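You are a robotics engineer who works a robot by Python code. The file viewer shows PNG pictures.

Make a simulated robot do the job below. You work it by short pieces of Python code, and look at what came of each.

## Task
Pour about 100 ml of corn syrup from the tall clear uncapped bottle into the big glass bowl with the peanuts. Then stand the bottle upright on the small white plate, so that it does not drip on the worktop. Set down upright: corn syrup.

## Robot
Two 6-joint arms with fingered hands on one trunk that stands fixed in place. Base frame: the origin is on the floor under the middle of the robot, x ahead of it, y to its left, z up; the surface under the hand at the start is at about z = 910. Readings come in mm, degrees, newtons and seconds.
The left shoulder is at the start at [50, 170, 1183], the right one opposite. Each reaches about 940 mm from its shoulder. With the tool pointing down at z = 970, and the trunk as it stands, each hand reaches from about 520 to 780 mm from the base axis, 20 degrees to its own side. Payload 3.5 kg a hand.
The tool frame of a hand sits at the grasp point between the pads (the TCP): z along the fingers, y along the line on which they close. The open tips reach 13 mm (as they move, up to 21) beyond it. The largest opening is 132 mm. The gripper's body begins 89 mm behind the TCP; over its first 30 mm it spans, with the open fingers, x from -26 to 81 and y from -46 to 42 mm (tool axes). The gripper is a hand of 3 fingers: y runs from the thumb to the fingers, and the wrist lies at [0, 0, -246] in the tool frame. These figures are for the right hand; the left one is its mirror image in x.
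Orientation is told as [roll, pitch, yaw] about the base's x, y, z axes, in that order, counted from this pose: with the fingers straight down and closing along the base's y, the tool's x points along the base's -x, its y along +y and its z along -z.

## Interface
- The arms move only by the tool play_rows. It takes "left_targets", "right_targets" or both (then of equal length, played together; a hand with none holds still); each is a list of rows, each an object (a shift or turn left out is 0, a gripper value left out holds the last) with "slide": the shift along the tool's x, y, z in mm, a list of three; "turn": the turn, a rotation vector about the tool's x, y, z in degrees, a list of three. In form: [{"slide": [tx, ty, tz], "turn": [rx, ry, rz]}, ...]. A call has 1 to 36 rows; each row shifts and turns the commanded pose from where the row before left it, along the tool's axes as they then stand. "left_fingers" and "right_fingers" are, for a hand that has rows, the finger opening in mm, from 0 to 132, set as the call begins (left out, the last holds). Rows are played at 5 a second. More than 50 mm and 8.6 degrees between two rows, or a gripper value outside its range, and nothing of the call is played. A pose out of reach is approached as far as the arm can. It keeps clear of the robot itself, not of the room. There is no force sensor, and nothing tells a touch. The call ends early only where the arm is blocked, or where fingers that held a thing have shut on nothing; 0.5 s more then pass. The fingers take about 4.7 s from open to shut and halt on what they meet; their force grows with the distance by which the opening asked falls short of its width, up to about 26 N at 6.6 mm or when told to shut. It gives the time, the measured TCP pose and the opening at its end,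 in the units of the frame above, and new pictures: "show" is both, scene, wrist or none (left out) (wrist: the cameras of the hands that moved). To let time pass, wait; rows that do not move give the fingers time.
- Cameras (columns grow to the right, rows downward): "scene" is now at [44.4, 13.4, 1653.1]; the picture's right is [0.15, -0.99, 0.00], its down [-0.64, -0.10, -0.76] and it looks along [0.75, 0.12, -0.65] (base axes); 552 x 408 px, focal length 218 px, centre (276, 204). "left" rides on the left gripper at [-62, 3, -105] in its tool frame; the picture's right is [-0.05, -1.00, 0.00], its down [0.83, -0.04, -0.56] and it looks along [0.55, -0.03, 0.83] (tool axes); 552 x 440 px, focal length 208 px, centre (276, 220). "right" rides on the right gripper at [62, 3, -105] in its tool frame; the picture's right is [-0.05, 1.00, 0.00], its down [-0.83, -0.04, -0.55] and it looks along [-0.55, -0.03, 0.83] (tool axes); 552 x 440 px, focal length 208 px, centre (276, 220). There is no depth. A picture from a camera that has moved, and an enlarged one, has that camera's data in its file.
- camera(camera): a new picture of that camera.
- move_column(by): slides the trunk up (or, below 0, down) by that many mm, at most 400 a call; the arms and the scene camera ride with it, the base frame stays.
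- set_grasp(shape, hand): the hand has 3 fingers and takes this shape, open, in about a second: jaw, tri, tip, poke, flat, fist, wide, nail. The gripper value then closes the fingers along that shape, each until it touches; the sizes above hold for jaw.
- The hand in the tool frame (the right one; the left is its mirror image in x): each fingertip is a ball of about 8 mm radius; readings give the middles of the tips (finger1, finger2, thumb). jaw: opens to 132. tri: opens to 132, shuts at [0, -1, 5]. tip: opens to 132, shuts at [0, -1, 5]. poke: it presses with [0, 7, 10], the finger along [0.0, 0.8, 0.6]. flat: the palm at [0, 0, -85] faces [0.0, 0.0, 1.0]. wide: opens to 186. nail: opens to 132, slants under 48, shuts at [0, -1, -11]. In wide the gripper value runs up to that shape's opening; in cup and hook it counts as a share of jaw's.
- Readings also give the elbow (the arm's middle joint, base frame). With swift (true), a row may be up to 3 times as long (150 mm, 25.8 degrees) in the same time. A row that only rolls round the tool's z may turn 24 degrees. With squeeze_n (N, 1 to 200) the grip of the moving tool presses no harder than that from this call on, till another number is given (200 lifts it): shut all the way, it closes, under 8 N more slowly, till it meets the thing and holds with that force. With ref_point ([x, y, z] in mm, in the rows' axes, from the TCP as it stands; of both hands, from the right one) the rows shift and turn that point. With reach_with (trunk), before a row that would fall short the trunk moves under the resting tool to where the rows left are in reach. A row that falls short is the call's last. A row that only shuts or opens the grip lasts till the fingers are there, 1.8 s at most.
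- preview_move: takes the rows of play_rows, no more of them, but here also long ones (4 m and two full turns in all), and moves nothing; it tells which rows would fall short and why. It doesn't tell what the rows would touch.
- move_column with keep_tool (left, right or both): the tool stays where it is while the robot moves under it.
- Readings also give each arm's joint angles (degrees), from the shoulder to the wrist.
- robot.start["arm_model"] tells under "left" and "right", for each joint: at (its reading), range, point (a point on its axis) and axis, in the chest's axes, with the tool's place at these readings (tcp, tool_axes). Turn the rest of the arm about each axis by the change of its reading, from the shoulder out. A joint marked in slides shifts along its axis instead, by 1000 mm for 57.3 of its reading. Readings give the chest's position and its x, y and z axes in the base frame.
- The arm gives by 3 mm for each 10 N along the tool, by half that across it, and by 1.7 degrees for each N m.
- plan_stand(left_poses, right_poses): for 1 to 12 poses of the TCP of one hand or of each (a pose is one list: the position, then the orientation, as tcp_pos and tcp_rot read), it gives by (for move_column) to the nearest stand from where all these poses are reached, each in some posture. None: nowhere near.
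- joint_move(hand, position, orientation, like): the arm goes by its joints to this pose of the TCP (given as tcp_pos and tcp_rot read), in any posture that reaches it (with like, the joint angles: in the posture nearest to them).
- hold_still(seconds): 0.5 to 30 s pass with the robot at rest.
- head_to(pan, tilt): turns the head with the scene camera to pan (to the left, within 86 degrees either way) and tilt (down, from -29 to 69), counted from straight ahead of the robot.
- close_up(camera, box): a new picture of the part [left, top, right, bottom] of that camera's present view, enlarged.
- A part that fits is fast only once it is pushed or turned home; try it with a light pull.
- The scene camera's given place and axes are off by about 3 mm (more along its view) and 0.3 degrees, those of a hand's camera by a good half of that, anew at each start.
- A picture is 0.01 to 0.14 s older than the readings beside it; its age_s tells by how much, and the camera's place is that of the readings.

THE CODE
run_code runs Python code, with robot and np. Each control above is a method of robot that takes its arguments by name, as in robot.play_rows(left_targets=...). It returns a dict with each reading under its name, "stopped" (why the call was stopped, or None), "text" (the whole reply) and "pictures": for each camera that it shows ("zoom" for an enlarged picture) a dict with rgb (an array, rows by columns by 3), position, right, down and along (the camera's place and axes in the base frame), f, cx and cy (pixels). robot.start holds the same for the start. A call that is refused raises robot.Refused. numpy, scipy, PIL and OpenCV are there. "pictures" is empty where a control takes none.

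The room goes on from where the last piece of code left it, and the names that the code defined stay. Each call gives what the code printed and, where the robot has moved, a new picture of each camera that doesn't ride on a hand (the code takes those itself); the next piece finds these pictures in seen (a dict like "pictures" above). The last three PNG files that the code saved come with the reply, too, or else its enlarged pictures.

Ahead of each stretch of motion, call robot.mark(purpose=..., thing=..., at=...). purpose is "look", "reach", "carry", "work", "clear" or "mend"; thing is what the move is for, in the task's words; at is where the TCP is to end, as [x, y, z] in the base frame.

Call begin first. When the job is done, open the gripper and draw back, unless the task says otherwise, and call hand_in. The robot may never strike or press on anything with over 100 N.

Request:
begin()

```text
The code runs in /workdir/runs/start0.
time_s: 0.0
left_tcp_pos: [682.6, 169.7, 1088.7]
left_tcp_rot: [0.1, 0.1, 0.0]
left_opening: 131.9
left_shape: jaw
left_fingertips: [[-12.9, 74.7, 5.1], [12.0, 73.5, 4.7], [0.7, -75.1, 3.5]]
left_joint angles: [0.0, 103.6, 0.0, 13.2, 0.0, -103.6, 90.0]
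left_elbow: [584.5, 172.0, 1310.0]
right_tcp_pos: [662.8, -13.1, 1078.9]
right_tcp_rot: [-0.1, 0.0, 0.0]
right_opening: 131.8
right_shape: jaw
right_fingertips: [[12.2, 73.3, 5.2], [-12.1, 73.8, 4.8], [-0.1, -75.1, 3.7]]
right_joint angles: [-14.3, 102.8, 0.0, 13.1, 0.0, -102.8, -75.7]
right_elbow: [567.3, -39.0, 1306.7]
trunk travel left (down, up): [-668.0, 42.0]
chest position: [0.3, 0.7, 1182.1]
chest axes: [[1.0, 0.0, -0.0004], [0.0, 1.0, -0.0002], [0.0004, 0.0002, 1.0]]
head pan, tilt: [8.9, 40.3]
at 0 s; pictures: scene
```

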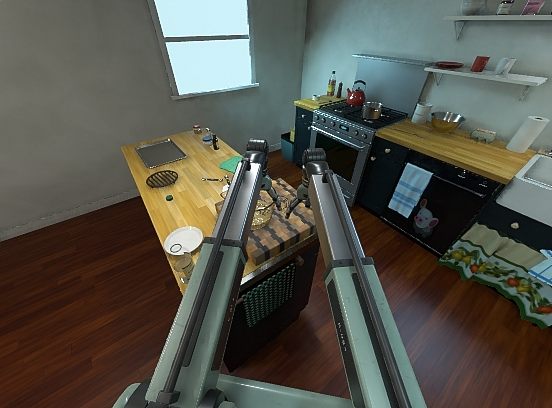

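```python
print(robot.start.keys())
print(robot.start['text'])
print(robot.start['arm_model'])
from PIL import Image
def save(p,name):
    Image.fromarray(np.asarray(p['rgb']).astype(np.uint8)).save(name)
z=robot.close_up(camera='scene',box=[140,160,320,300]);save(z['pictures']['zoom'],'a.png')
print({k:v for k,v in z['pictures']['zoom'].items() if k!='rgb'})
l=robot.camera(camera='left');save(l['pictures']['left'],'l.png')
r=robot.camera(camera='right');save(r['pictures']['right'],'r.png')
```

```text
dict_keys(['stopped', 'text', 'time_s', 'left_tcp_pos', 'left_tcp_rot', 'left_opening', 'left_shape', 'left_fingertips', 'left_joint angles', 'left_elbow', 'right_tcp_pos', 'right_tcp_rot', 'right_opening', 'right_shape', 'right_fingertips', 'right_joint angles', 'right_elbow', 'trunk travel left (down, up)', 'chest position', 'chest axes', 'head pan, tilt', 'pictures', 'arm_model'])
time_s: 0.0
left_tcp_pos: [682.6, 169.7, 1088.7]
left_tcp_rot: [0.1, 0.1, 0.0]
left_opening: 131.9
left_shape: jaw
left_fingertips: [[-12.9, 74.7, 5.1], [12.0, 73.5, 4.7], [0.7, -75.1, 3.5]]
left_joint angles: [0.0, 103.6, 0.0, 13.2, 0.0, -103.6, 90.0]
left_elbow: [584.5, 172.0, 1310.0]
right_tcp_pos: [662.8, -13.1, 1078.9]
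right_tcp_rot: [-0.1, 0.0, 0.0]
right_opening: 131.8
right_shape: jaw
right_fingertips: [[12.2, 73.3, 5.2], [-12.1, 73.8, 4.8], [-0.1, -75.1, 3.7]]
right_joint angles: [-14.3, 102.8, 0.0, 13.1, 0.0, -102.8, -75.7]
right_elbow: [567.3, -39.0, 1306.7]
trunk travel left (down, up): [-668.0, 42.0]
chest position: [0.3, 0.7, 1182.1]
chest axes: [[1.0, 0.0, -0.0004], [0.0, 1.0, -0.0002], [0.0004, 0.0002, 1.0]]
head pan, tilt: [8.9, 40.3]
{'left': {'at': [0.0, 103.59, 0.01, 13.21, 0.0, -103.59, 90.0], 'range': [[-107.0, 107.0], [38.0, 138.0], [0.0, 0.0], [0.0, 16.0], [-164.0, 164.0], [-115.0, 115.0], [-172.0, 172.0]], 'point': [[49.6, 169.8, -129.2], [49.5, 169.8, 0.8], [341.1, 169.8, 71.4], [584.7, 169.8, 130.4], [584.7, 169.8, 130.4], [681.9, 169.8, 153.9], [681.9, 169.8, 88.9]], 'axis': [[-0.0004, -0.0002, 1.0], [0.0, -1.0, -0.0002], [0.0, 0.0, 0.0], [0.9719, 0.0, 0.2354], [-0.9719, 0.0, -0.2354], [0.0, -1.0, -0.0002], [-0.0005, -0.0002, 1.0]], 'slides': [False, False, False, True, False, False, False], 'tcp': [682.0, 169.8, -92.4], 'tool_axes': [[-1.0, 0.0, -0.0005], [0.0, 1.0, 0.0002], [0.0005, 0.0002, -1.0]]}, 'right': {'at': [-14.32, 102.81, 0.0, 13.07, 0.0, -102.82, -75.68], 'range': [[-107.0, 107.0], [38.0, 138.0], [0.0, 0.0], [0.0, 16.0], [-164.0, 164.0], [-115.0, 115.0], [-172.0, 172.0]], 'point': [[49.6, -170.2, -129.3], [49.5, -170.2, 0.7], [333.0, -97.9, 67.4], [567.3, -38.0, 122.5], [567.3, -38.0, 122.5], [661.8, -13.9, 144.7], [661.8, -13.9, 79.7]], 'axis': [[0.0004, 0.0002, -1.0], [0.2474, -0.9689, -0.0001], [0.0, 0.0, 0.0], [0.9447, 0.2412, 0.2222], [0.9447, 0.2412, 0.2222], [0.2473, -0.9689, 0.0], [0.0004, 0.0001, -1.0]], 'slides': [False, False, False, True, False, False, False], 'tcp': [661.9, -13.9, -101.6], 'tool_axes': [[-1.0, 0.0001, -0.0004], [0.0001,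 1.0, 0.0001], [0.0004, 0.0001, -1.0]]}}
{'position': array([  44.4,   13.4, 1653.1]), 'right': array([ 1.539e-01, -9.881e-01,  1.000e-04]), 'down': array([-0.639 , -0.0996, -0.7627]), 'along': array([ 0.7537,  0.1173, -0.6467]), 'f': 635.6, 'cx': 410.1, 'cy': 128.2, 'age_s': 0.034}
at 0 s; pictures: a.png, l.png, r.png
```

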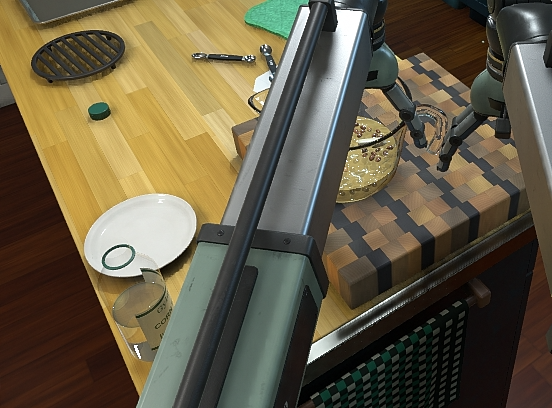

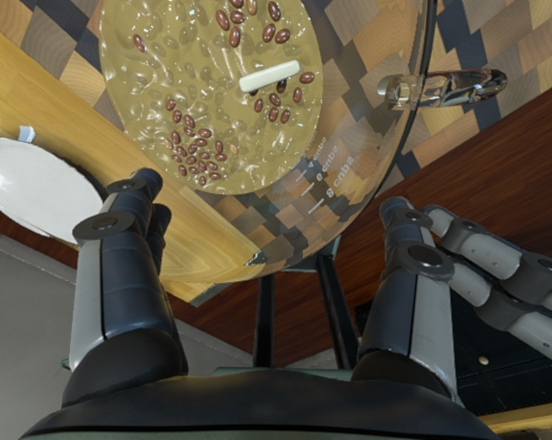

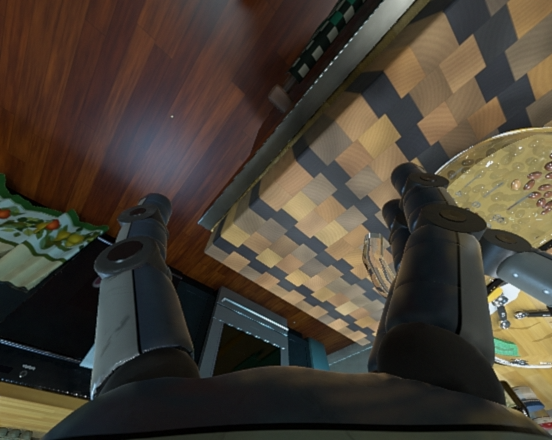

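```python
P0={}
P0['l']=l['pictures']['left'];P0['r']=r['pictures']['right']
for n,b in [('bot',[155,222,215,292]),('bowl',[215,170,305,240]),('wide',[110,110,290,250])]:
    z=robot.close_up(camera='scene',box=b);P0[n]=z['pictures']['zoom'];save(P0[n],n+'.png')
    print({k:v for k,v in P0[n].items() if k!='rgb'},P0[n]['rgb'].shape)
for k in 'lr':print({a:v for a,v in P0[k].items() if a!='rgb'})
```

```text
{'position': array([  44.4,   13.4, 1653.1]), 'right': array([ 1.539e-01, -9.881e-01,  1.000e-04]), 'down': array([-0.639 , -0.0996, -0.7627]), 'along': array([ 0.7537,  0.1173, -0.6467]), 'f': 1271.3, 'cx': 806.4, 'cy': -104.9, 'age_s': 0.034} (408, 552, 3)
{'position': array([  44.4,   13.4, 1653.1]), 'right': array([ 1.539e-01, -9.881e-01,  1.000e-04]), 'down': array([-0.639 , -0.0996, -0.7627]), 'along': array([ 0.7537,  0.1173, -0.6467]), 'f': 1271.3, 'cx': 369.3, 'cy': 198.2, 'age_s': 0.034} (408, 552, 3)
{'position': array([  44.4,   13.4, 1653.1]), 'right': array([ 1.539e-01, -9.881e-01,  1.000e-04]), 'down': array([-0.639 , -0.0996, -0.7627]), 'along': array([ 0.7537,  0.1173, -0.6467]), 'f': 635.6, 'cx': 497.5, 'cy': 273.9, 'age_s': 0.034} (408, 552, 3)
{'position': array([ 744.1,  172.1, 1194. ]), 'right': array([ 0.0527, -0.9987, -0.001 ]), 'down': array([-0.8299, -0.0444,  0.556 ]), 'along': array([-0.5553, -0.0284, -0.8312]), 'f': 207.5, 'cx': 276.0, 'cy': 220.0, 'age_s': 0.054}
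{'position': array([ 600.8,  -10.6, 1184.7]), 'right': array([ 0.0529,  0.9986, -0.001 ]), 'down': array([ 0.8305, -0.0435,  0.5553]), 'along': array([ 0.5544, -0.0303, -0.8317]), 'f': 207.5, 'cx': 276.0, 'cy': 220.0, 'age_s': 0.023}
at 0 s; pictures: bot.png, bowl.png, wide.png
```

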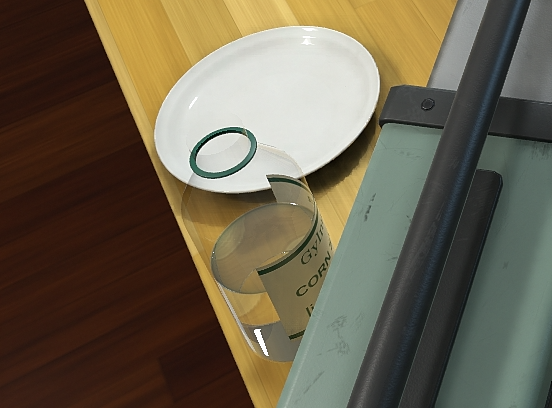

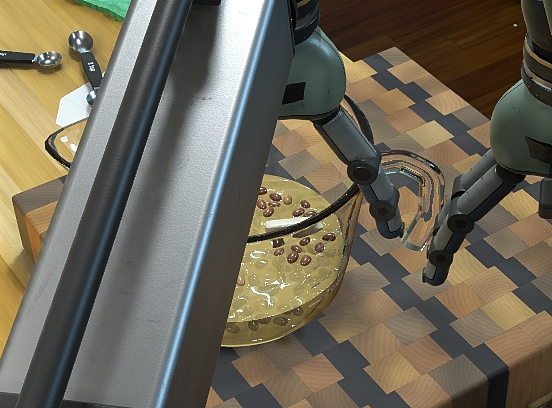

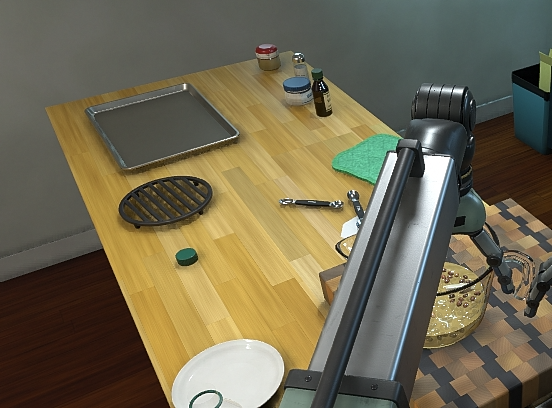

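```python
def ray(p,u,v):
    d=p['along']+p['right']*(u-p['cx'])/p['f']+p['down']*(v-p['cy'])/p['f']
    return np.array(p['position'],float),d/np.linalg.norm(d)
def onz(p,u,v,z):
    o,d=ray(p,u,v);return o+d*(z-o[2])/d[2]
def proj(p,X):
    d=np.asarray(X,float)-p['position'];w=d@p['along']
    return np.stack([p['cx']+p['f']*(d@p['right'])/w,p['cy']+p['f']*(d@p['down'])/w],-1)
def tri(*obs):
    A=np.zeros((3,3));b=np.zeros(3)
    for p,u,v in obs:
        o,d=ray(p,u,v);M=np.eye(3)-np.outer(d,d);A+=M;b+=M@o
    X=np.linalg.solve(A,b)
    return X,[np.round(proj(p,X)-[u,v],1) for p,u,v in obs]
np.set_printoptions(precision=2,suppress=True)
for n,c,b in [('l1','left',[0,100,280,320]),('l2','left',[220,0,530,250]),('r1','right',[180,20,480,300])]:
    z=robot.close_up(camera=c,box=b);P0[n]=z['pictures']['zoom'];save(P0[n],n+'.png')
```

```text
at 0 s; pictures: l1.png, l2.png, r1.png
```

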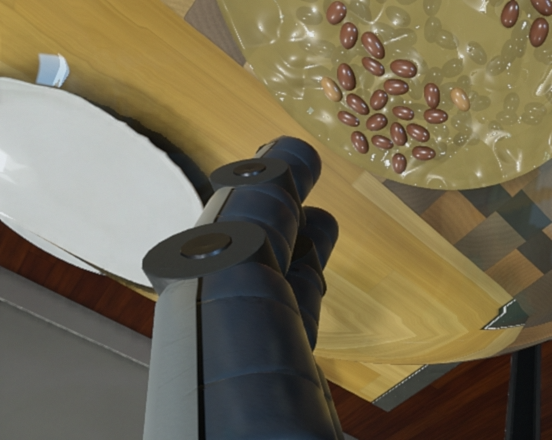

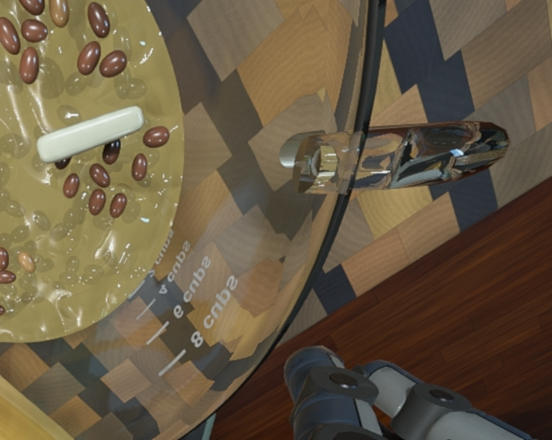

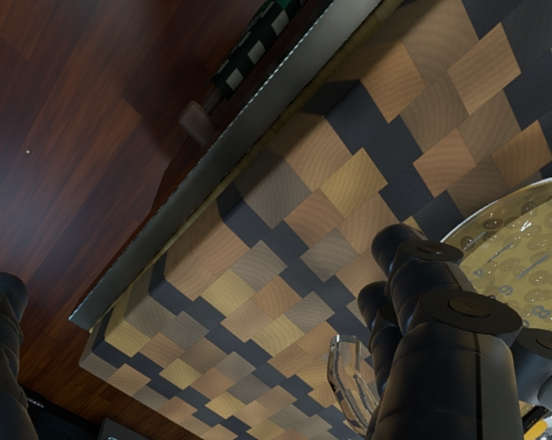

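```python
from scipy.optimize import least_squares
print(tri((P0['bowl'],264,228),(P0['l2'],40,150)))
print(tri((P0['bowl'],315,222),(P0['l2'],143,118)))
def fitcircle(obs,x0,fixz=None):
    def res(x):
        z=x[2] if fixz is None else fixz
        out=[]
        for p,pts in obs:
            for u,v in pts:
                X=onz(p,u,v,z);out.append(np.hypot(X[0]-x[0],X[1]-x[1])-x[3])
        return np.array(out)
    s=least_squares(res,x0);
    if fixz is not None:s.x[2]=fixz
    return s.x,np.sqrt(np.mean(s.fun**2))
pl_s=[(154,135),(165,98),(200,62),(250,35),(300,26),(345,35),(372,58),(380,85),(372,118),(345,150),(310,172),(230,193),(190,185),(163,163)]
pl_l=[(0,77),(50,86),(100,107),(150,143),(185,177),(200,203),(0,219),(50,243),(100,267),(135,282)]
print('plate',fitcircle([(P0['bot'],pl_s),(P0['l1'],pl_l)],[500,450,880,80]))
rg=[(190,163),(196,145),(212,132),(235,127),(252,132),(257,143),(250,160),(235,173),(214,179),(197,175)]
for z in (1000,1030,1060,1090,1120):print(fitcircle([(P0['bot'],rg)],[400,350,z,20],z))
for z in (850,860,870,910):
    print(z,onz(P0['l1'],373,400,z),onz(P0['bot'],84,0,z),onz(P0['bot'],255,408,z),onz(P0['bot'],280,362,z),onz(P0['wide'],46,108,z))
```

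```text
(array([ 740.03,  199.65, 1016.25]), [array([3.1, 0.3]), array([-5.6,  0.6])])
(array([ 751.67,  160.82, 1018.7 ]), [array([ 5.5, -1. ]), array([-10.7,   3.3])])
plate (array([591.41, 498.79, 928.66,  78.84]), np.float64(2.5233013818522894))
(array([ 496.02,  462.09, 1000.  ,   20.66]), np.float64(0.32744532399533627))
(array([ 475.27,  441.48, 1030.  ,   19.71]), np.float64(0.3124041974764952))
(array([ 454.53,  420.87, 1060.  ,   18.76]), np.float64(0.29736307096612863))
(array([ 433.78,  400.26, 1090.  ,   17.81]), np.float64(0.2823219444632943))
(array([ 413.04,  379.65, 1120.  ,   16.86]), np.float64(0.2672808179599239))
850 [237.56 380.82 850.  ] [738.67 772.22 850.  ] [405.5 438.9 850. ] [438.9  437.85 850.  ] [1499.51 1529.56  850.  ]
860 [252.29 374.76 860.  ] [730.03 762.77 860.  ] [401.  433.6 860. ] [433.99 432.57 860.  ] [1481.39 1510.68  860.  ]
870 [267.01 368.69 870.  ] [721.38 753.32 870.  ] [396.5 428.3 870. ] [429.08 427.28 870.  ] [1463.27 1491.8   870.  ]
910 [325.91 344.42 910.  ] [686.8  715.52 910.  ] [378.52 407.11 910.  ] [409.43 406.14 910.  ] [1390.8  1416.28  910.  ]
at 0 s; pictures: none, as the robot has not moved
```

```python
import cv2
from PIL import ImageDraw
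def zoom(c,b,n=1):
    ps=[robot.close_up(camera=c,box=[int(x) for x in b])['pictures']['zoom'] for i in range(n)]
    p=dict(ps[-1]);p['rgb']=np.mean([q['rgb'] for q in ps],0).round().astype(np.uint8);return p
def crop(p,box,s):
    x0,y0,x1,y1=box;q=dict(p)
    q['rgb']=cv2.resize(np.ascontiguousarray(p['rgb'][y0:y1,x0:x1]),None,fx=s,fy=s,interpolation=cv2.INTER_CUBIC)
    q['f']=p['f']*s;q['cx']=(p['cx']-x0)*s;q['cy']=(p['cy']-y0)*s;return q
P0['b2']=zoom('scene',[150,228,215,296],4)
P0['b3']=crop(P0['b2'],[160,60,400,360],3.5);save(P0['b3'],'b3.png')
```

```text
at 0 s; pictures: b3.png
```

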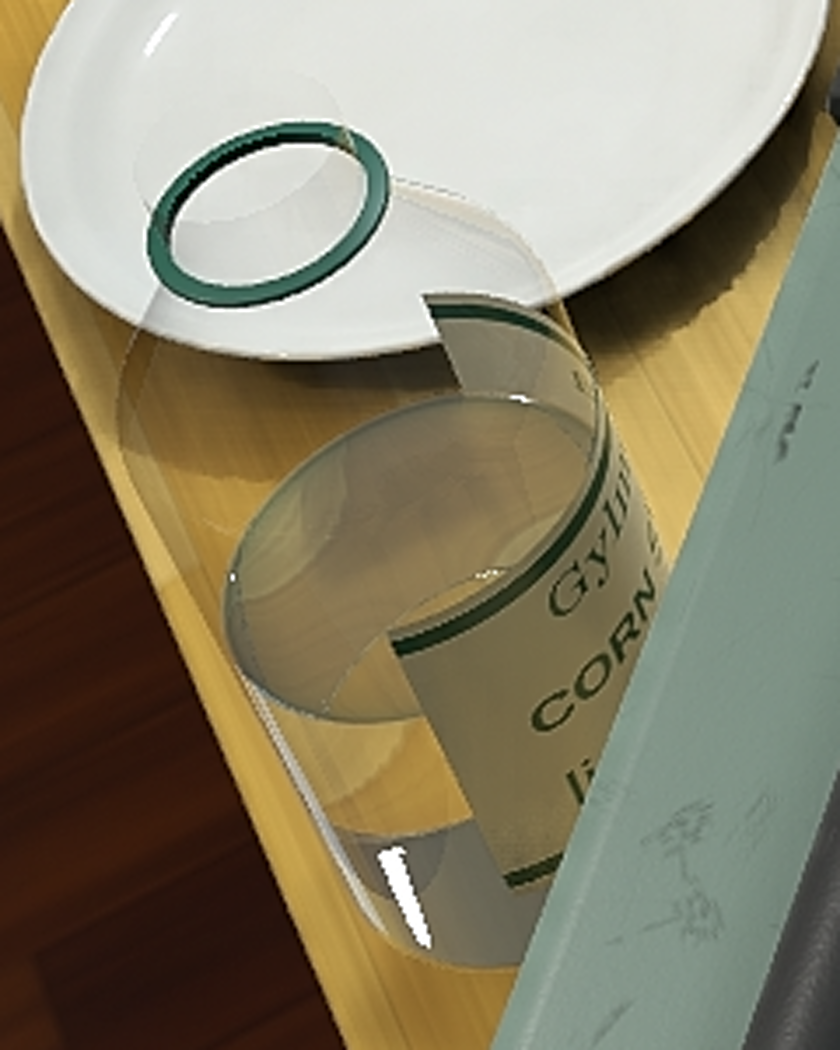

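```python
p=P0['b3']
liq=[(224,610),(236,555),(275,492),(340,438),(410,405),(480,393),(540,402),(585,432),(240,670),(280,705),(340,722),(400,718)]
ring=[(148,245),(160,203),(200,160),(260,128),(310,121),(360,133),(386,165),(388,205),(360,250),(310,288),(240,306),(190,300),(158,277)]
top=[(135,165),(150,125),(185,93),(260,66),(315,75),(342,110),(330,160),(290,197),(230,220),(170,215)]
bot=[(375,935),(410,955),(460,967),(510,967)]
lab=[(424,295),(480,293),(540,312),(585,350),(606,400),(595,470),(555,540),(500,587),(440,617),(388,631)]
sil=[(240,690),(300,805),(350,895),(125,485),(560,295),(600,380),(660,520)]
def res(x,z0=908):
    cx,cy,R,zl,zr,rr,zt,rt,zlab=x;out=[]
    for pts,z,r in [(liq,zl,R-1),(ring,zr,rr),(top,zt,rt),(bot,z0+2,R-1),(lab,zlab,R+.3)]:
        for u,v in pts:
            X=onz(p,u,v,z);out.append(np.hypot(X[0]-cx,X[1]-cy)-r)
    return np.array(out)
s=least_squares(res,[434,400,33,990,1090,18,1100,15,1020]);print(s.x,s.fun)
for u,v in sil:
    o,d=ray(p,u,v);n=np.array([-d[1],d[0]]);n/=np.linalg.norm(n);print((s.x[:2]-o[:2])@n)
```

```text
[ 442.15  408.25   34.06  986.3  1078.03   18.08 1094.86   15.32 1011.92] [-0.02 -0.1   0.07 -0.01  0.07 -0.18 -0.81 -2.01  0.12 -0.12 -0.5  -1.15
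 -0.06 -0.   -0.06  0.29  0.09 -0.08 -0.42 -0.09 -0.04  0.33  0.01  0.02
 -0.   -0.34  0.05  0.12  0.16  0.01 -0.05  0.29  0.24 -0.02 -0.45  1.38
  0.52 -0.2  -0.45  0.43  0.71  0.26  0.17  0.44  0.33  1.02  0.77  0.04
 -0.77]
-34.49193519399061
-34.654351655045495
-34.374774480458576
-35.210080443064555
33.75353396410867
34.46944984126833
34.84339880717174
at 0 s; pictures: none, as the robot has not moved
```

```python
rim_s=[(248,240),(290,230),(330,210),(356,186),(370,138),(363,118),(346,98)]
rim_l=[(376,0),(372,70),(363,120),(338,225),(305,300),(275,345),(230,398)]
print(fitcircle([(P0['bowl'],rim_s),(P0['l2'],rim_l)],[730,200,1090,100]))
for z in (1080,1090,1100):print(onz(P0['bowl'],47,143,z),onz(P0['bowl'],68,165,z),onz(P0['l2'],508,145,z-10),onz(P0['bowl'],443,185,z-10))
P0['bowl2']=zoom('scene',[240,180,300,235],4)
save(crop(P0['bowl2'],[0,0,552,408],2),'bowl2.png')
P0['r2']=zoom('right',[400,100,552,400],2);save(crop(P0['r2'],[0,0,552,440],2),'r2.png')
from scipy.spatial.transform import Rotation as Rot
R0=np.diag([-1.,1,-1])
def rpy2R(r):return Rot.from_euler('xyz',r,degrees=True).as_matrix()@R0
def R2rpy(R):return Rot.from_matrix(R@R0.T).as_euler('xyz',degrees=True)
def side(az,dip=0,roll=0):
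    a=np.radians(az);z=np.array([np.cos(a),np.sin(a),0]);x=np.array([0,0,-1.]);y=np.cross(z,x)
    R=np.stack([x,y,z],1)
    return Rot.from_rotvec(z*np.radians(roll)).as_matrix()@Rot.from_rotvec(y*np.radians(dip)).as_matrix()@R
AM=robot.start['arm_model']['left'];chest=np.array(robot.start['chest position'])
def fk(q):
    R=np.eye(3);t=np.zeros(3);pts=[]
    for i in range(7):
        a=np.array(AM['axis'][i]);pt=np.array(AM['point'][i]);d=np.radians(q[i]-AM['at'][i])
        if AM['slides'][i]:t=t+R@a*d*1000
        elif np.any(a):
            Ri=Rot.from_rotvec(a*d).as_matrix();t=t+R@(pt-Ri@pt);R=R@Ri
        pts.append(R@pt+t+chest)
    return R@np.array(AM['tcp'])+t+chest,R@np.array(AM['tool_axes']).T,pts
def ik(P,R,q0):
    def f(q):
        p_,R_,_=fk(q);return np.r_[p_-P,Rot.from_matrix(R_.T@R).as_rotvec()*300,(q-q0)*1e-3]
    return least_squares(f,np.array(q0,float)).x
q0=np.array(robot.start['left_joint angles'])
print(side(-45,10))
for az in (-25,-35,-45):
  for dip in (0,10,20):
    print(az,dip,ik(np.array([442,408,985]),side(az,dip),np.array([60,70,0,3,90,-100,90.])),ik(np.array([442,408,985]),side(az,dip),np.array([60,70,0,3,-90,-100,90.])))
```

```text
(array([ 725.66,  218.41, 1104.  ,   99.97]), np.float64(1.0551050462230542))
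[ 737.82  360.96 1080.  ] [ 715.43  337.14 1080.  ] [ 749.64   57.52 1070.  ] [ 746.61   69.13 1070.  ]
[ 725.72  354.9  1090.  ] [ 703.72  331.49 1090.  ] [ 749.2    66.76 1080.  ] [ 734.57   68.17 1080.  ]
[ 713.62  348.83 1100.  ] [ 692.01  325.85 1100.  ] [ 748.75   76.   1090.  ] [ 722.52   67.22 1090.  ]
[[-0.12  0.71  0.7 ]
 [ 0.12  0.71 -0.7 ]
 [-0.98  0.   -0.17]]
-25 0 [ 63.7   62.54   0.     0.54  90.59 -88.84 -27.44] [  63.68   62.54    0.      0.54  -89.41 -271.18  152.56]
-25 10 [ 63.13  67.84  -0.    -0.48  81.39 -84.54 -21.56] [ 63.13  67.84  -0.    -0.48  81.39 -84.54 -21.56]
-25 20 [ 61.46  73.4    0.    -1.24  71.63 -81.19 -14.52] [ 61.46  73.4    0.    -1.24  71.63 -81.19 -14.52]
-35 0 [ 63.32  64.96   0.     2.74  86.45 -97.53 -25.25] [  63.31   64.96    0.      2.74  -93.55 -262.48  154.75]
-35 10 [ 62.82  69.86   0.     1.77  77.89 -93.79 -21.2 ] [  62.81   69.86    0.      1.77 -102.11 -266.23  158.8 ]
-35 20 [ 61.32  74.91  -0.     0.98  69.06 -90.63 -16.3 ] [ 61.32  74.91  -0.     0.98  69.06 -90.63 -16.3 ]
-45 0 [  62.1    66.96   -0.      4.94   83.13 -105.7   -23.96] [  62.09   66.97    0.      4.93  -96.87 -254.31  156.04]
-45 10 [  61.66   71.52   -0.      4.01   74.91 -102.29  -21.55] [  61.65   71.52    0.      4.   -105.08 -257.72  158.45]
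-45 20 [ 60.34  76.15  -0.     3.18  66.62 -99.19 -18.45] [  60.33   76.15    0.      3.18 -113.38 -260.83  161.55]
at 0 s; pictures: bowl2.png, r2.png
```

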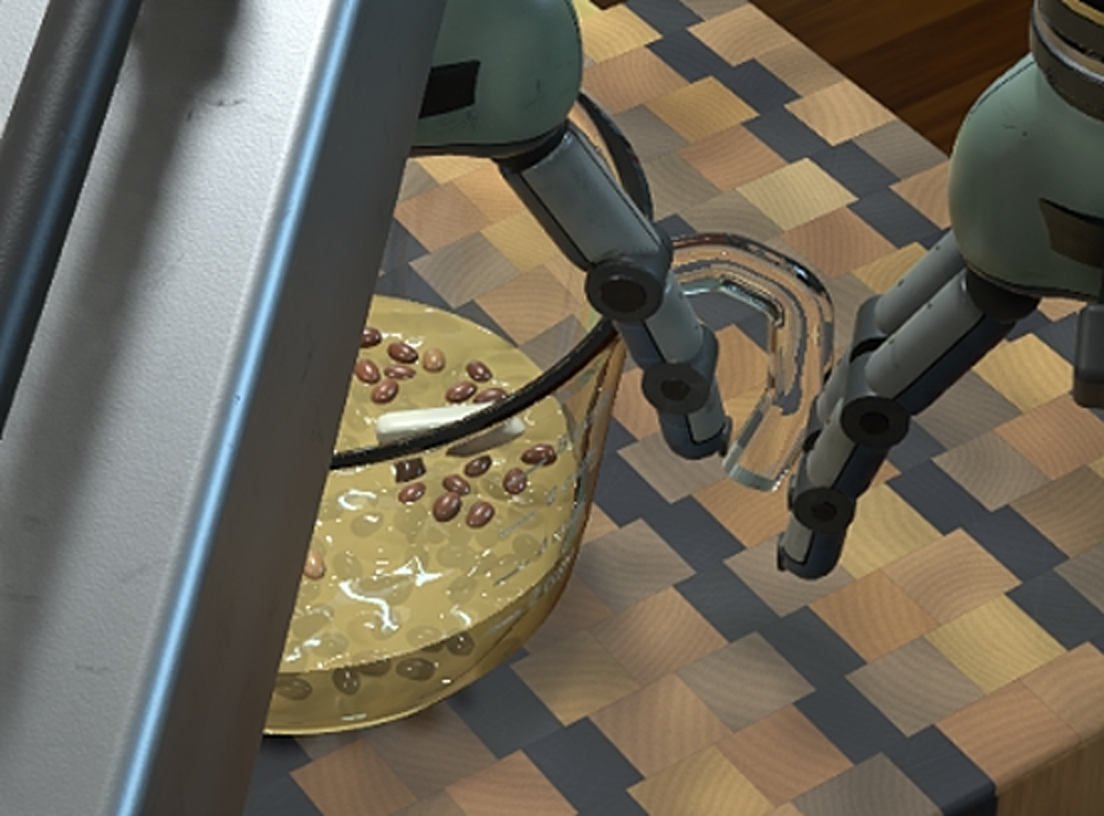

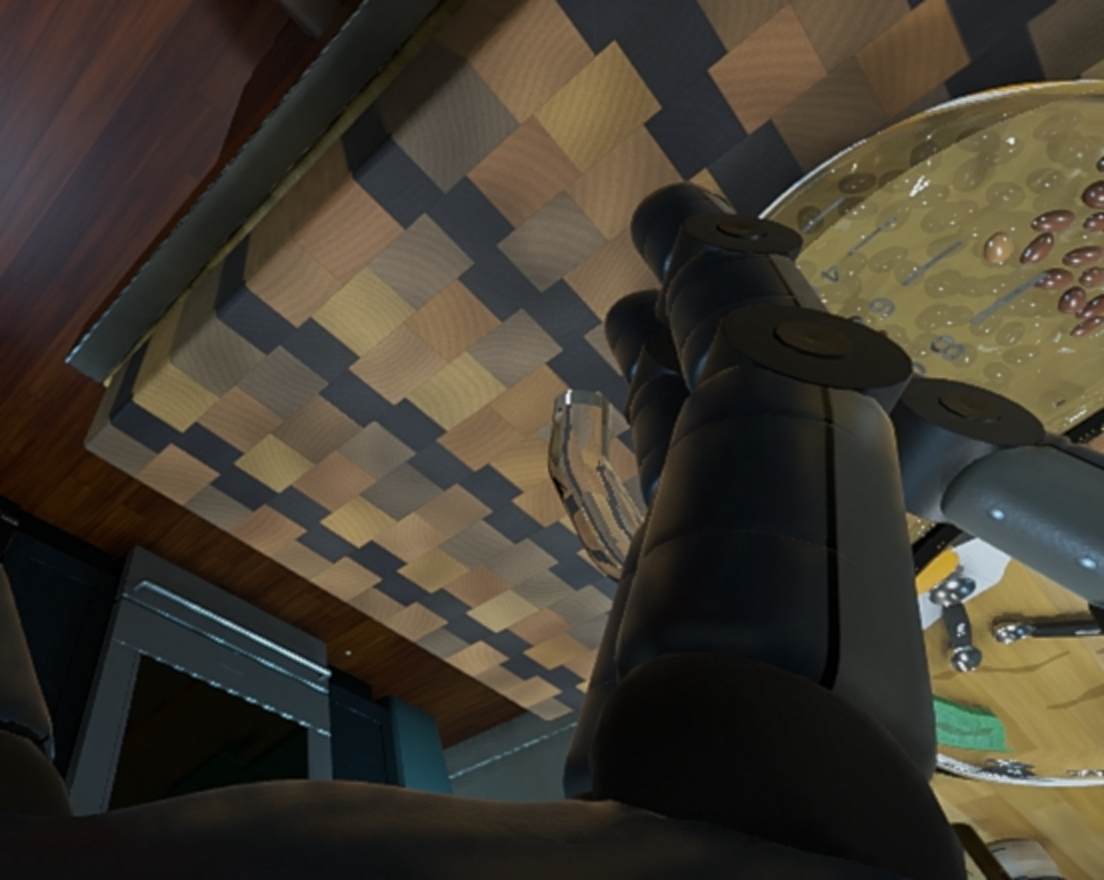

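```python
from scipy.interpolate import CubicSpline,PchipInterpolator
state=robot.start
def cur():return np.array(state['left_tcp_pos'],float),rpy2R(state['left_tcp_rot'])
def mkrows(poses,start=None):
    P,R=cur() if start is None else start;rows=[]
    for P2,R2 in poses:
        rows.append({'slide':[float(x) for x in R.T@(P2-P)],'turn':[float(x) for x in Rot.from_matrix(R.T@R2).as_rotvec(degrees=True)]});P,R=P2,R2
    return rows
def stat(rows):print(len(rows),'max step',max(np.linalg.norm(r['slide']) for r in rows),max(np.linalg.norm(r['turn']) for r in rows))
def ease(n,a=.25):
    t=(np.arange(n)+.5)/n;v=np.minimum(1,np.minimum(t,1-t)/a);v=np.sin(v*np.pi/2);return np.cumsum(v)/v.sum()
def path(W,n,a=.25):
    W=np.array(W,float);w=np.array([1,1,1,4,4,4])
    d=np.r_[0,np.cumsum(np.linalg.norm(np.diff(W,axis=0)*w,axis=1))]
    f=PchipInterpolator(d,W);return f(ease(n,a)*d[-1])
def poses(V):return [(v[:3],side(*v[3:6])) for v in V]
def show(s):
    for k in ('time_s','stopped','left_tcp_pos','left_tcp_rot','left_opening','left_fingertips','left_joint angles','right_tcp_pos','chest position'):print(k,s.get(k))
def checkik(ps):
    q=np.array(state['left_joint angles'],float)
    for P,R in ps:q=ik(P,R,q);print(P,q)
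B=np.array([442.,408.]);AZ=-35;dv=np.array([np.cos(np.radians(AZ)),np.sin(np.radians(AZ))])
pre=B-85*dv
W=[[682.6,169.7,1088.7,0,90,0],[682,171,1135,0,90,0],[640,245,1175,-5,75,0],[520,385,1180,-18,45,0],[400,462,1135,-30,18,0],[362,464,1040,AZ,4,0],[*pre,985,AZ,0,0]]
V=path(W,26,.2);rows=mkrows(poses(V));stat(rows);checkik(poses(V))
print(robot.preview_move(left_targets=rows)['text'])
P0['l3']=zoom('left',[80,0,350,215],2)
```

```text
26 max step 34.12362123258609 6.196470391118889
[ 682.59  169.72 1094.77] [  -0.07  104.01    0.     13.3     0.01 -104.04   90.07]
[ 682.47  169.98 1111.98] [  -0.04  105.47   -0.     13.55    0.01 -105.5    90.05]
[ 682.07  170.85 1133.07] [   0.04  107.24   -0.     13.87    0.01 -107.27   89.97]
[ 677.92  178.87 1148.92] [   0.78  108.82   -0.     13.59    0.04 -107.42   88.78]
[ 665.51  201.9  1163.29] [   3.14  110.86   -0.     12.14    0.57 -104.83   85.08]
[ 649.22  230.37 1172.7 ] [   6.6   112.66   -0.     10.22    2.22 -100.92   80.13]
[ 633.94  253.9  1175.62] [ 10.01 113.65  -0.     8.53   4.54 -97.42  75.53]
[ 618.1   276.14 1176.94] [ 13.75 114.34  -0.     6.99   7.58 -94.37  70.69]
[ 601.01  298.62 1178.02] [ 18.09 114.81  -0.     5.53  11.56 -91.65  65.26]
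[ 582.92  320.82 1178.85] [ 22.99 115.01  -0.     4.21  16.47 -89.41  59.28]
[ 564.09  342.22 1179.46] [ 28.37 114.85  -0.     3.06  22.25 -87.77  52.83]
[ 544.78  362.28 1179.83] [ 34.05 114.26  -0.     2.1   28.73 -86.83  46.08]
[ 525.24  380.5  1179.99] [ 39.85 113.21  -0.     1.35  35.66 -86.66  39.24]
[ 504.77  397.6  1178.98] [ 45.77 111.55  -0.     0.77  42.91 -87.32  32.24]
[ 481.85  415.68 1174.6 ] [ 52.04 108.93  -0.     0.41  50.4  -89.    24.7 ]
[ 458.06  433.03 1167.29] [ 58.07 105.48  -0.     0.32  57.47 -91.63  17.27]
[ 435.1   447.79 1157.64] [ 63.34 101.53  -0.     0.46  63.62 -94.86  10.5 ]
[ 414.7   458.1  1146.23] [ 67.51  97.38  -0.     0.7   68.68 -98.2    4.72]
[ 398.52  462.11 1133.57] [  70.43   93.26   -0.      0.89   72.74 -101.1    -0.05]
[ 383.75  463.   1112.92] [  72.72   88.15   -0.      1.14   75.97 -103.95   -5.26]
[ 370.58  463.64 1083.74] [  74.54   82.15   -0.      1.66   78.22 -106.7   -10.99]
[ 362.86  463.97 1052.59] [  75.55   76.46   -0.      2.33   79.63 -108.45  -16.15]
[ 362.76  463.26 1026.12] [  75.6    72.06   -0.      2.91   80.63 -108.64  -19.96]
[ 366.63  460.17 1004.36] [  75.05   68.72    0.      3.36   81.33 -108.2   -22.85]
[370.7  457.63 989.99] [  74.47   66.66    0.      3.68   81.76 -107.71  -24.65]
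[372.37 456.75 985.  ] [  74.23   65.98    0.      3.8    81.91 -107.51  -25.25]
every row is in reach
left fingertips at the last pose, as now bent (base frame): [[419.0, 515.0, 997.0], [419.0, 515.0, 973.0], [333.0, 394.0, 985.0]]
at 0 s; pictures: scene, 022_zoom.png, 023_zoom.png
```

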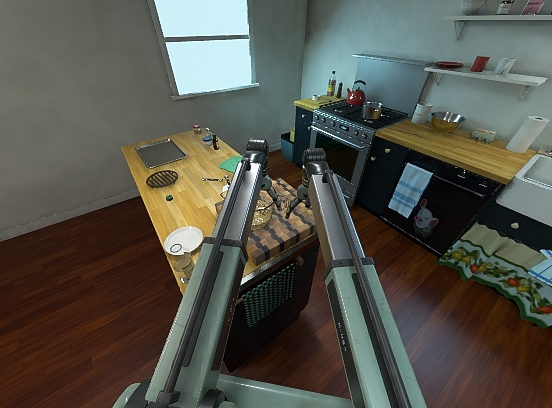

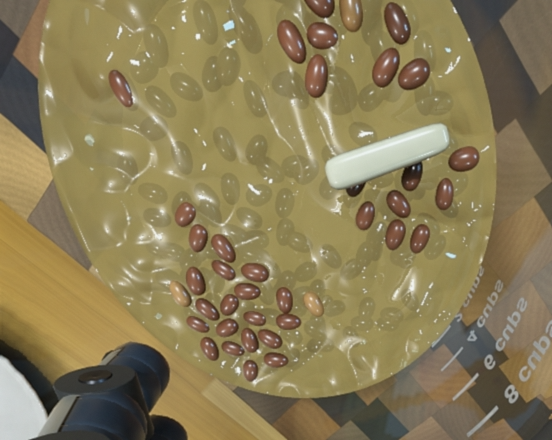

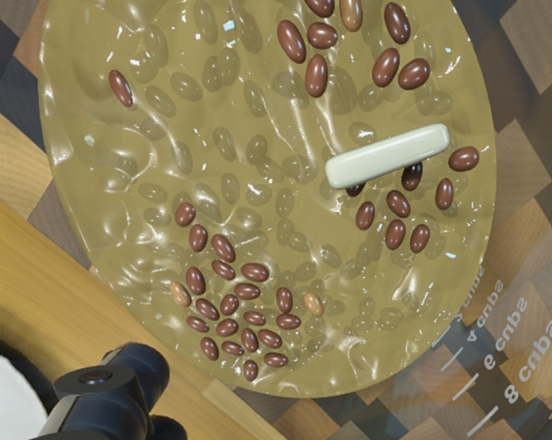

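```python
robot.mark(purpose='reach',thing='tall clear uncapped bottle of corn syrup',at=[442,408,985])
state=robot.play_rows(left_targets=rows,show='both');show(state)
P1={'l':state['pictures']['left'],'s':state['pictures']['scene']}
save(crop(P1['l'],[0,0,552,440],2),'l.png')
P1['bot']=crop(zoom('scene',[150,228,215,296],4),[160,60,400,360],3.5);save(P1['bot'],'bot.png')
P1['bowl']=crop(zoom('scene',[210,170,302,238],4),[0,0,552,408],2);save(P1['bowl'],'bowl.png')
```

```text
time_s 6.5
stopped None
left_tcp_pos [373.1, 456.5, 985.5]
left_tcp_rot [-58.8, -89.8, 23.9]
left_opening 131.9
left_fingertips [[-12.9, 74.7, 5.1], [12.0, 73.5, 4.7], [0.7, -75.1, 3.5]]
left_joint angles [74.1, 66.1, 0.0, 3.8, 82.0, -107.3, -25.0]
right_tcp_pos [662.9, -13.0, 1079.9]
chest position [-0.2, 1.1, 1182.9]
at 7 s; pictures: scene, l.png, bot.png, bowl.png
```

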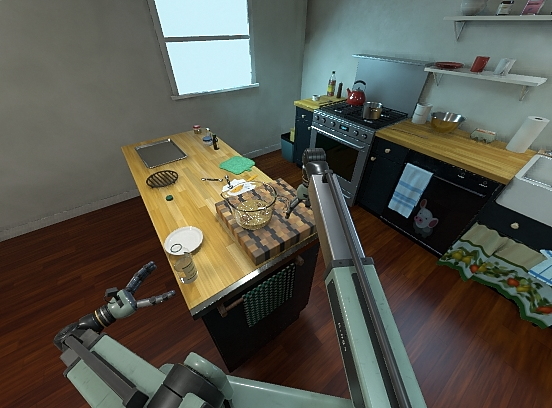

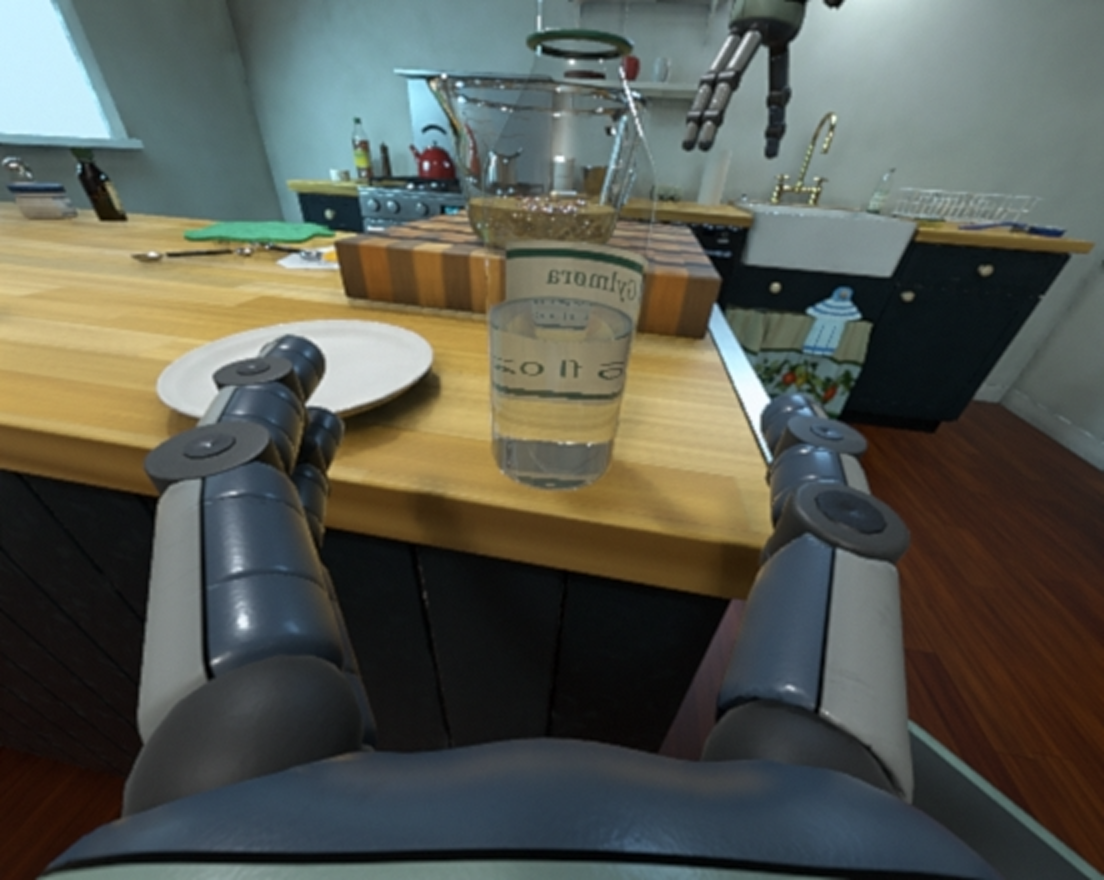

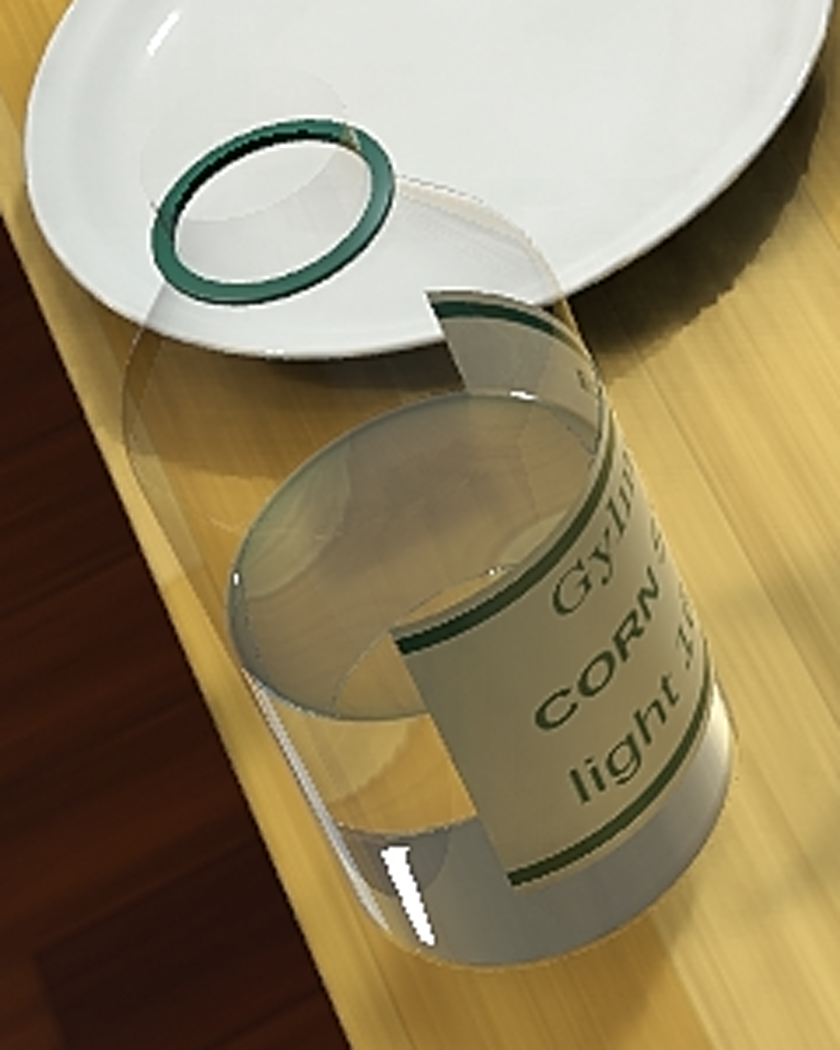

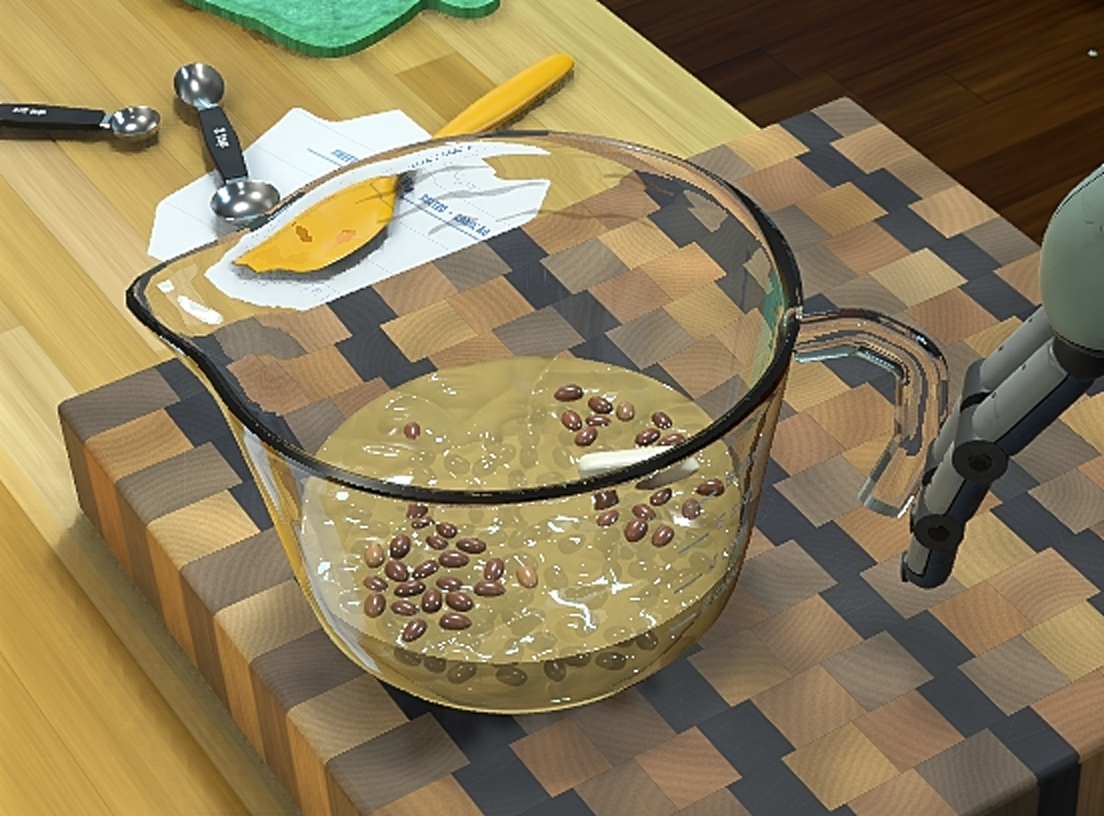

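```python
def vcam(pos,along,down,f,w,h,cx=None,cy=None):
    along=np.array(along,float);along/=np.linalg.norm(along);down=np.array(down,float);down-=along*(down@along);down/=np.linalg.norm(down)
    return dict(position=np.array(pos),along=along,down=down,right=np.cross(down,along),f=f,cx=w/2 if cx is None else cx,cy=h/2 if cy is None else cy,rgb=np.zeros((h,w,3),np.uint8))
def warp(v,ps):
    h,w=v['rgb'].shape[:2];U,Vv=np.meshgrid(np.arange(w)+.5,np.arange(h)+.5)
    D=v['along']+((U-v['cx'])/v['f'])[...,None]*v['right']+((Vv-v['cy'])/v['f'])[...,None]*v['down']
    for p in ps:
        uv=(proj(p,p['position']+D*100)-.5).astype(np.float32);H,Wd=p['rgb'].shape[:2]
        m=(uv[...,0]>=1)&(uv[...,0]<Wd-2)&(uv[...,1]>=1)&(uv[...,1]<H-2)&(D@p['along']>0)
        im=cv2.remap(np.ascontiguousarray(p['rgb']).astype(np.uint8),uv[...,0],uv[...,1],cv2.INTER_CUBIC);v['rgb'][m]=im[m]
    return v
zs=[zoom('left',b,3) for b in ([225,0,355,104],[220,80,350,184],[215,150,345,254])]
P1['v']=warp(vcam(P1['l']['position'],[*dv,0],[0,0,-1],900,600,1150,cy=320),[P1['l']]+zs);save(P1['v'],'v.png')
print(P1['l']['position'])
P1['pl']=crop(zoom('left',[70,130,230,240],2),[0,0,552,440],2);save(P1['pl'],'pl.png')
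```

```text
[ 289.6  517.5 1046.4]
at 7 s; pictures: v.png, pl.png
```

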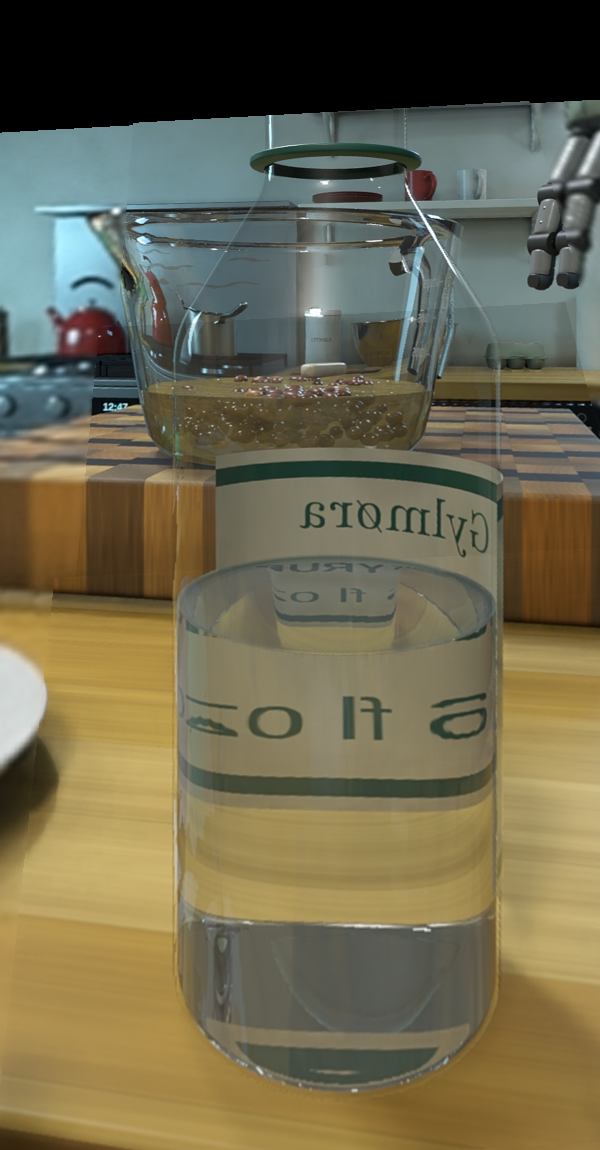

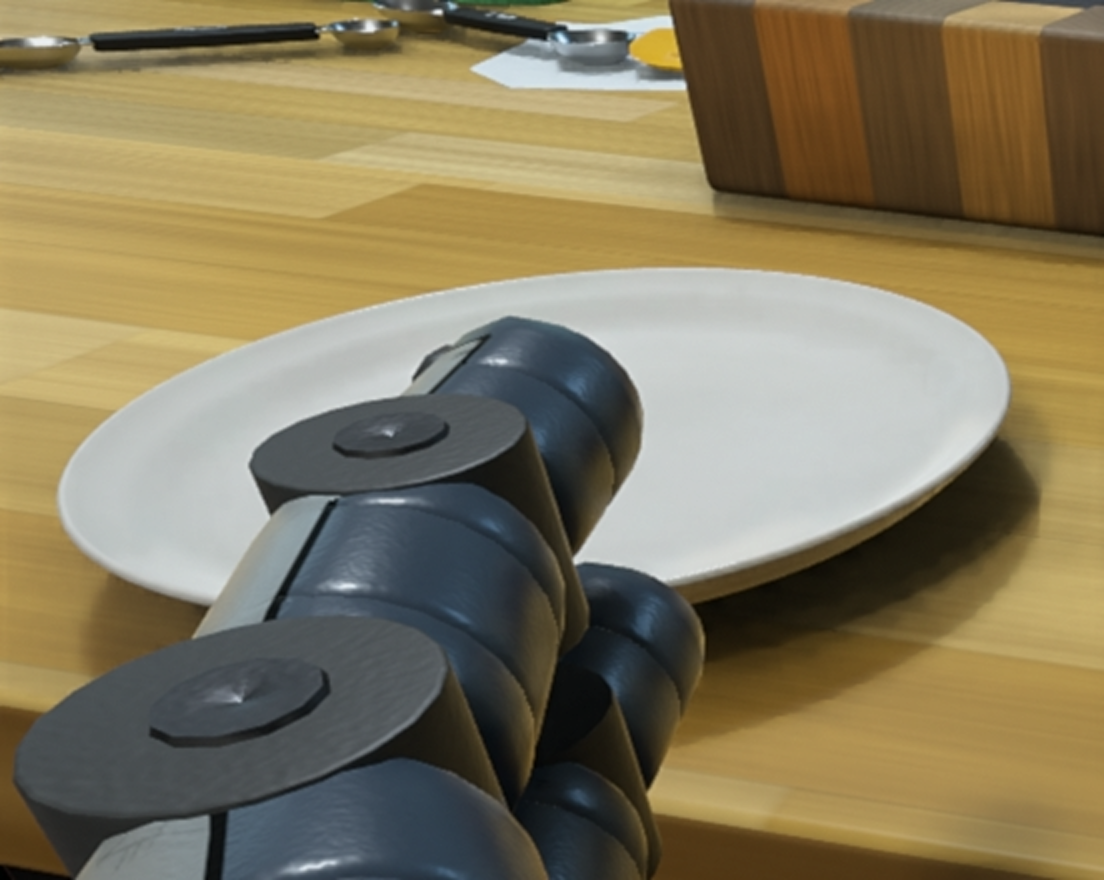

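```python
v=P1['v'];p=P1['bot']
print('ring',tri((v,336,160),(p,273,211)))
print('liq',tri((v,337,604),(p,416,555)))
print('label corner',tri((v,216,455),(p,427,292)))
pl_v=[(58,497),(80,450),(150,395),(260,340),(400,298),(550,274),(680,267),(800,277),(900,298),(980,335),(1010,385),(990,438),(920,492),(830,538),(700,582),(80,548),(140,585),(200,603)]
print('plate',fitcircle([(P0['bot'],pl_s),(P1['pl'],pl_v)],[500,450,920,80]))
rim2=[(240,425),(300,472),(380,497),(480,503),(580,492),(680,458),(760,398),(798,325),(795,255),(760,198),(700,162),(620,138),(530,130),(440,137),(360,160),(290,195)]
for z in (1095,1100,1104):print('rim',fitcircle([(P1['bowl'],rim2)],[730,200,z,100],z))
print('spout',tri((v,88,217),(P1['bowl'],126,293)))
print('board corner',tri((P1['l'],168,120),(P1['bowl'],58,405)),tri((P1['pl'],712,190),(P1['bowl'],82,512)))
X=tri((v,337,604),(p,416,555))[0];D=(X-v['position'])@v['along'];print('D',D)
def circ_pts(c,z,r,n=72):
    t=np.linspace(0,2*np.pi,n);return np.c_[c[0]+r*np.cos(t),c[1]+r*np.sin(t),np.full(n,z)]
for name,(u0,u1,w) in dict(neck=(268,406,130),neck2=(268,405,180),c1=(236,436,235),c2=(204,468,285),c3=(182,491,320),sh=(174,501,360),body=(173,503,600),liq=(178,496,604),low=(173,503,960)).items():
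    print(name,(u1-u0)/2/900*D/np.sqrt(1+((u1-u0)/1800)**2),v['position'][2]-(w-320)/900*D)
save(crop(v,[150,90,530,470],2.7),'v1.png');save(crop(v,[150,520,530,700],2.7),'v2.png');save(crop(v,[150,880,530,1120],2.7),'v3.png')
```

```text
ring (array([ 438.94,  405.07, 1080.61]), [array([-5. , -4.8]), array([6. , 7.2])])
liq (array([436.83, 407.09, 989.87]), [array([-7.7, -7.4]), array([ 4.2, 12. ])])
label corner (array([ 471.51,  414.97, 1016.11]), [array([-4.1, -3.8]), array([4.1, 6.6])])
plate (array([589.8 , 496.81, 930.03,  78.9 ]), np.float64(1.6369258514814697))
rim (array([ 736.32,  222.89, 1095.  ,  104.83]), np.float64(1.1005294917143282))
rim (array([ 730.12,  221.02, 1100.  ,  103.89]), np.float64(1.0906698832952133))
rim (array([ 725.15,  219.53, 1104.  ,  103.14]), np.float64(1.082782196569995))
spout (array([ 714.07,  349.53, 1098.41]), [array([-2.6, -2.4]), array([3.7, 3.6])])
board corner (array([794.49, 429.13, 970.24]), [array([-0.8, -0.6]), array([3.1, 3.1])]) (array([794.49, 430.28, 912.38]), [array([-2.2, -1.7]), array([1.3, 1.5])])
D 183.93318841908345
neck 14.060283376887307 1085.2303397773621
neck2 13.95898621151194 1075.0118293096352
c1 20.312022692931677 1063.7714677951358
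c2 26.69131517852741 1053.5529573274089
c3 31.119982430598366 1046.4
sh 32.87642622011181 1038.2251916258185
body 33.16827987885111 989.1763413807297
liq 31.999332729807165 988.3588605433115
low 33.16827987885111 915.6030660130963
at 7 s; pictures: v1.png, v2.png, v3.png
```

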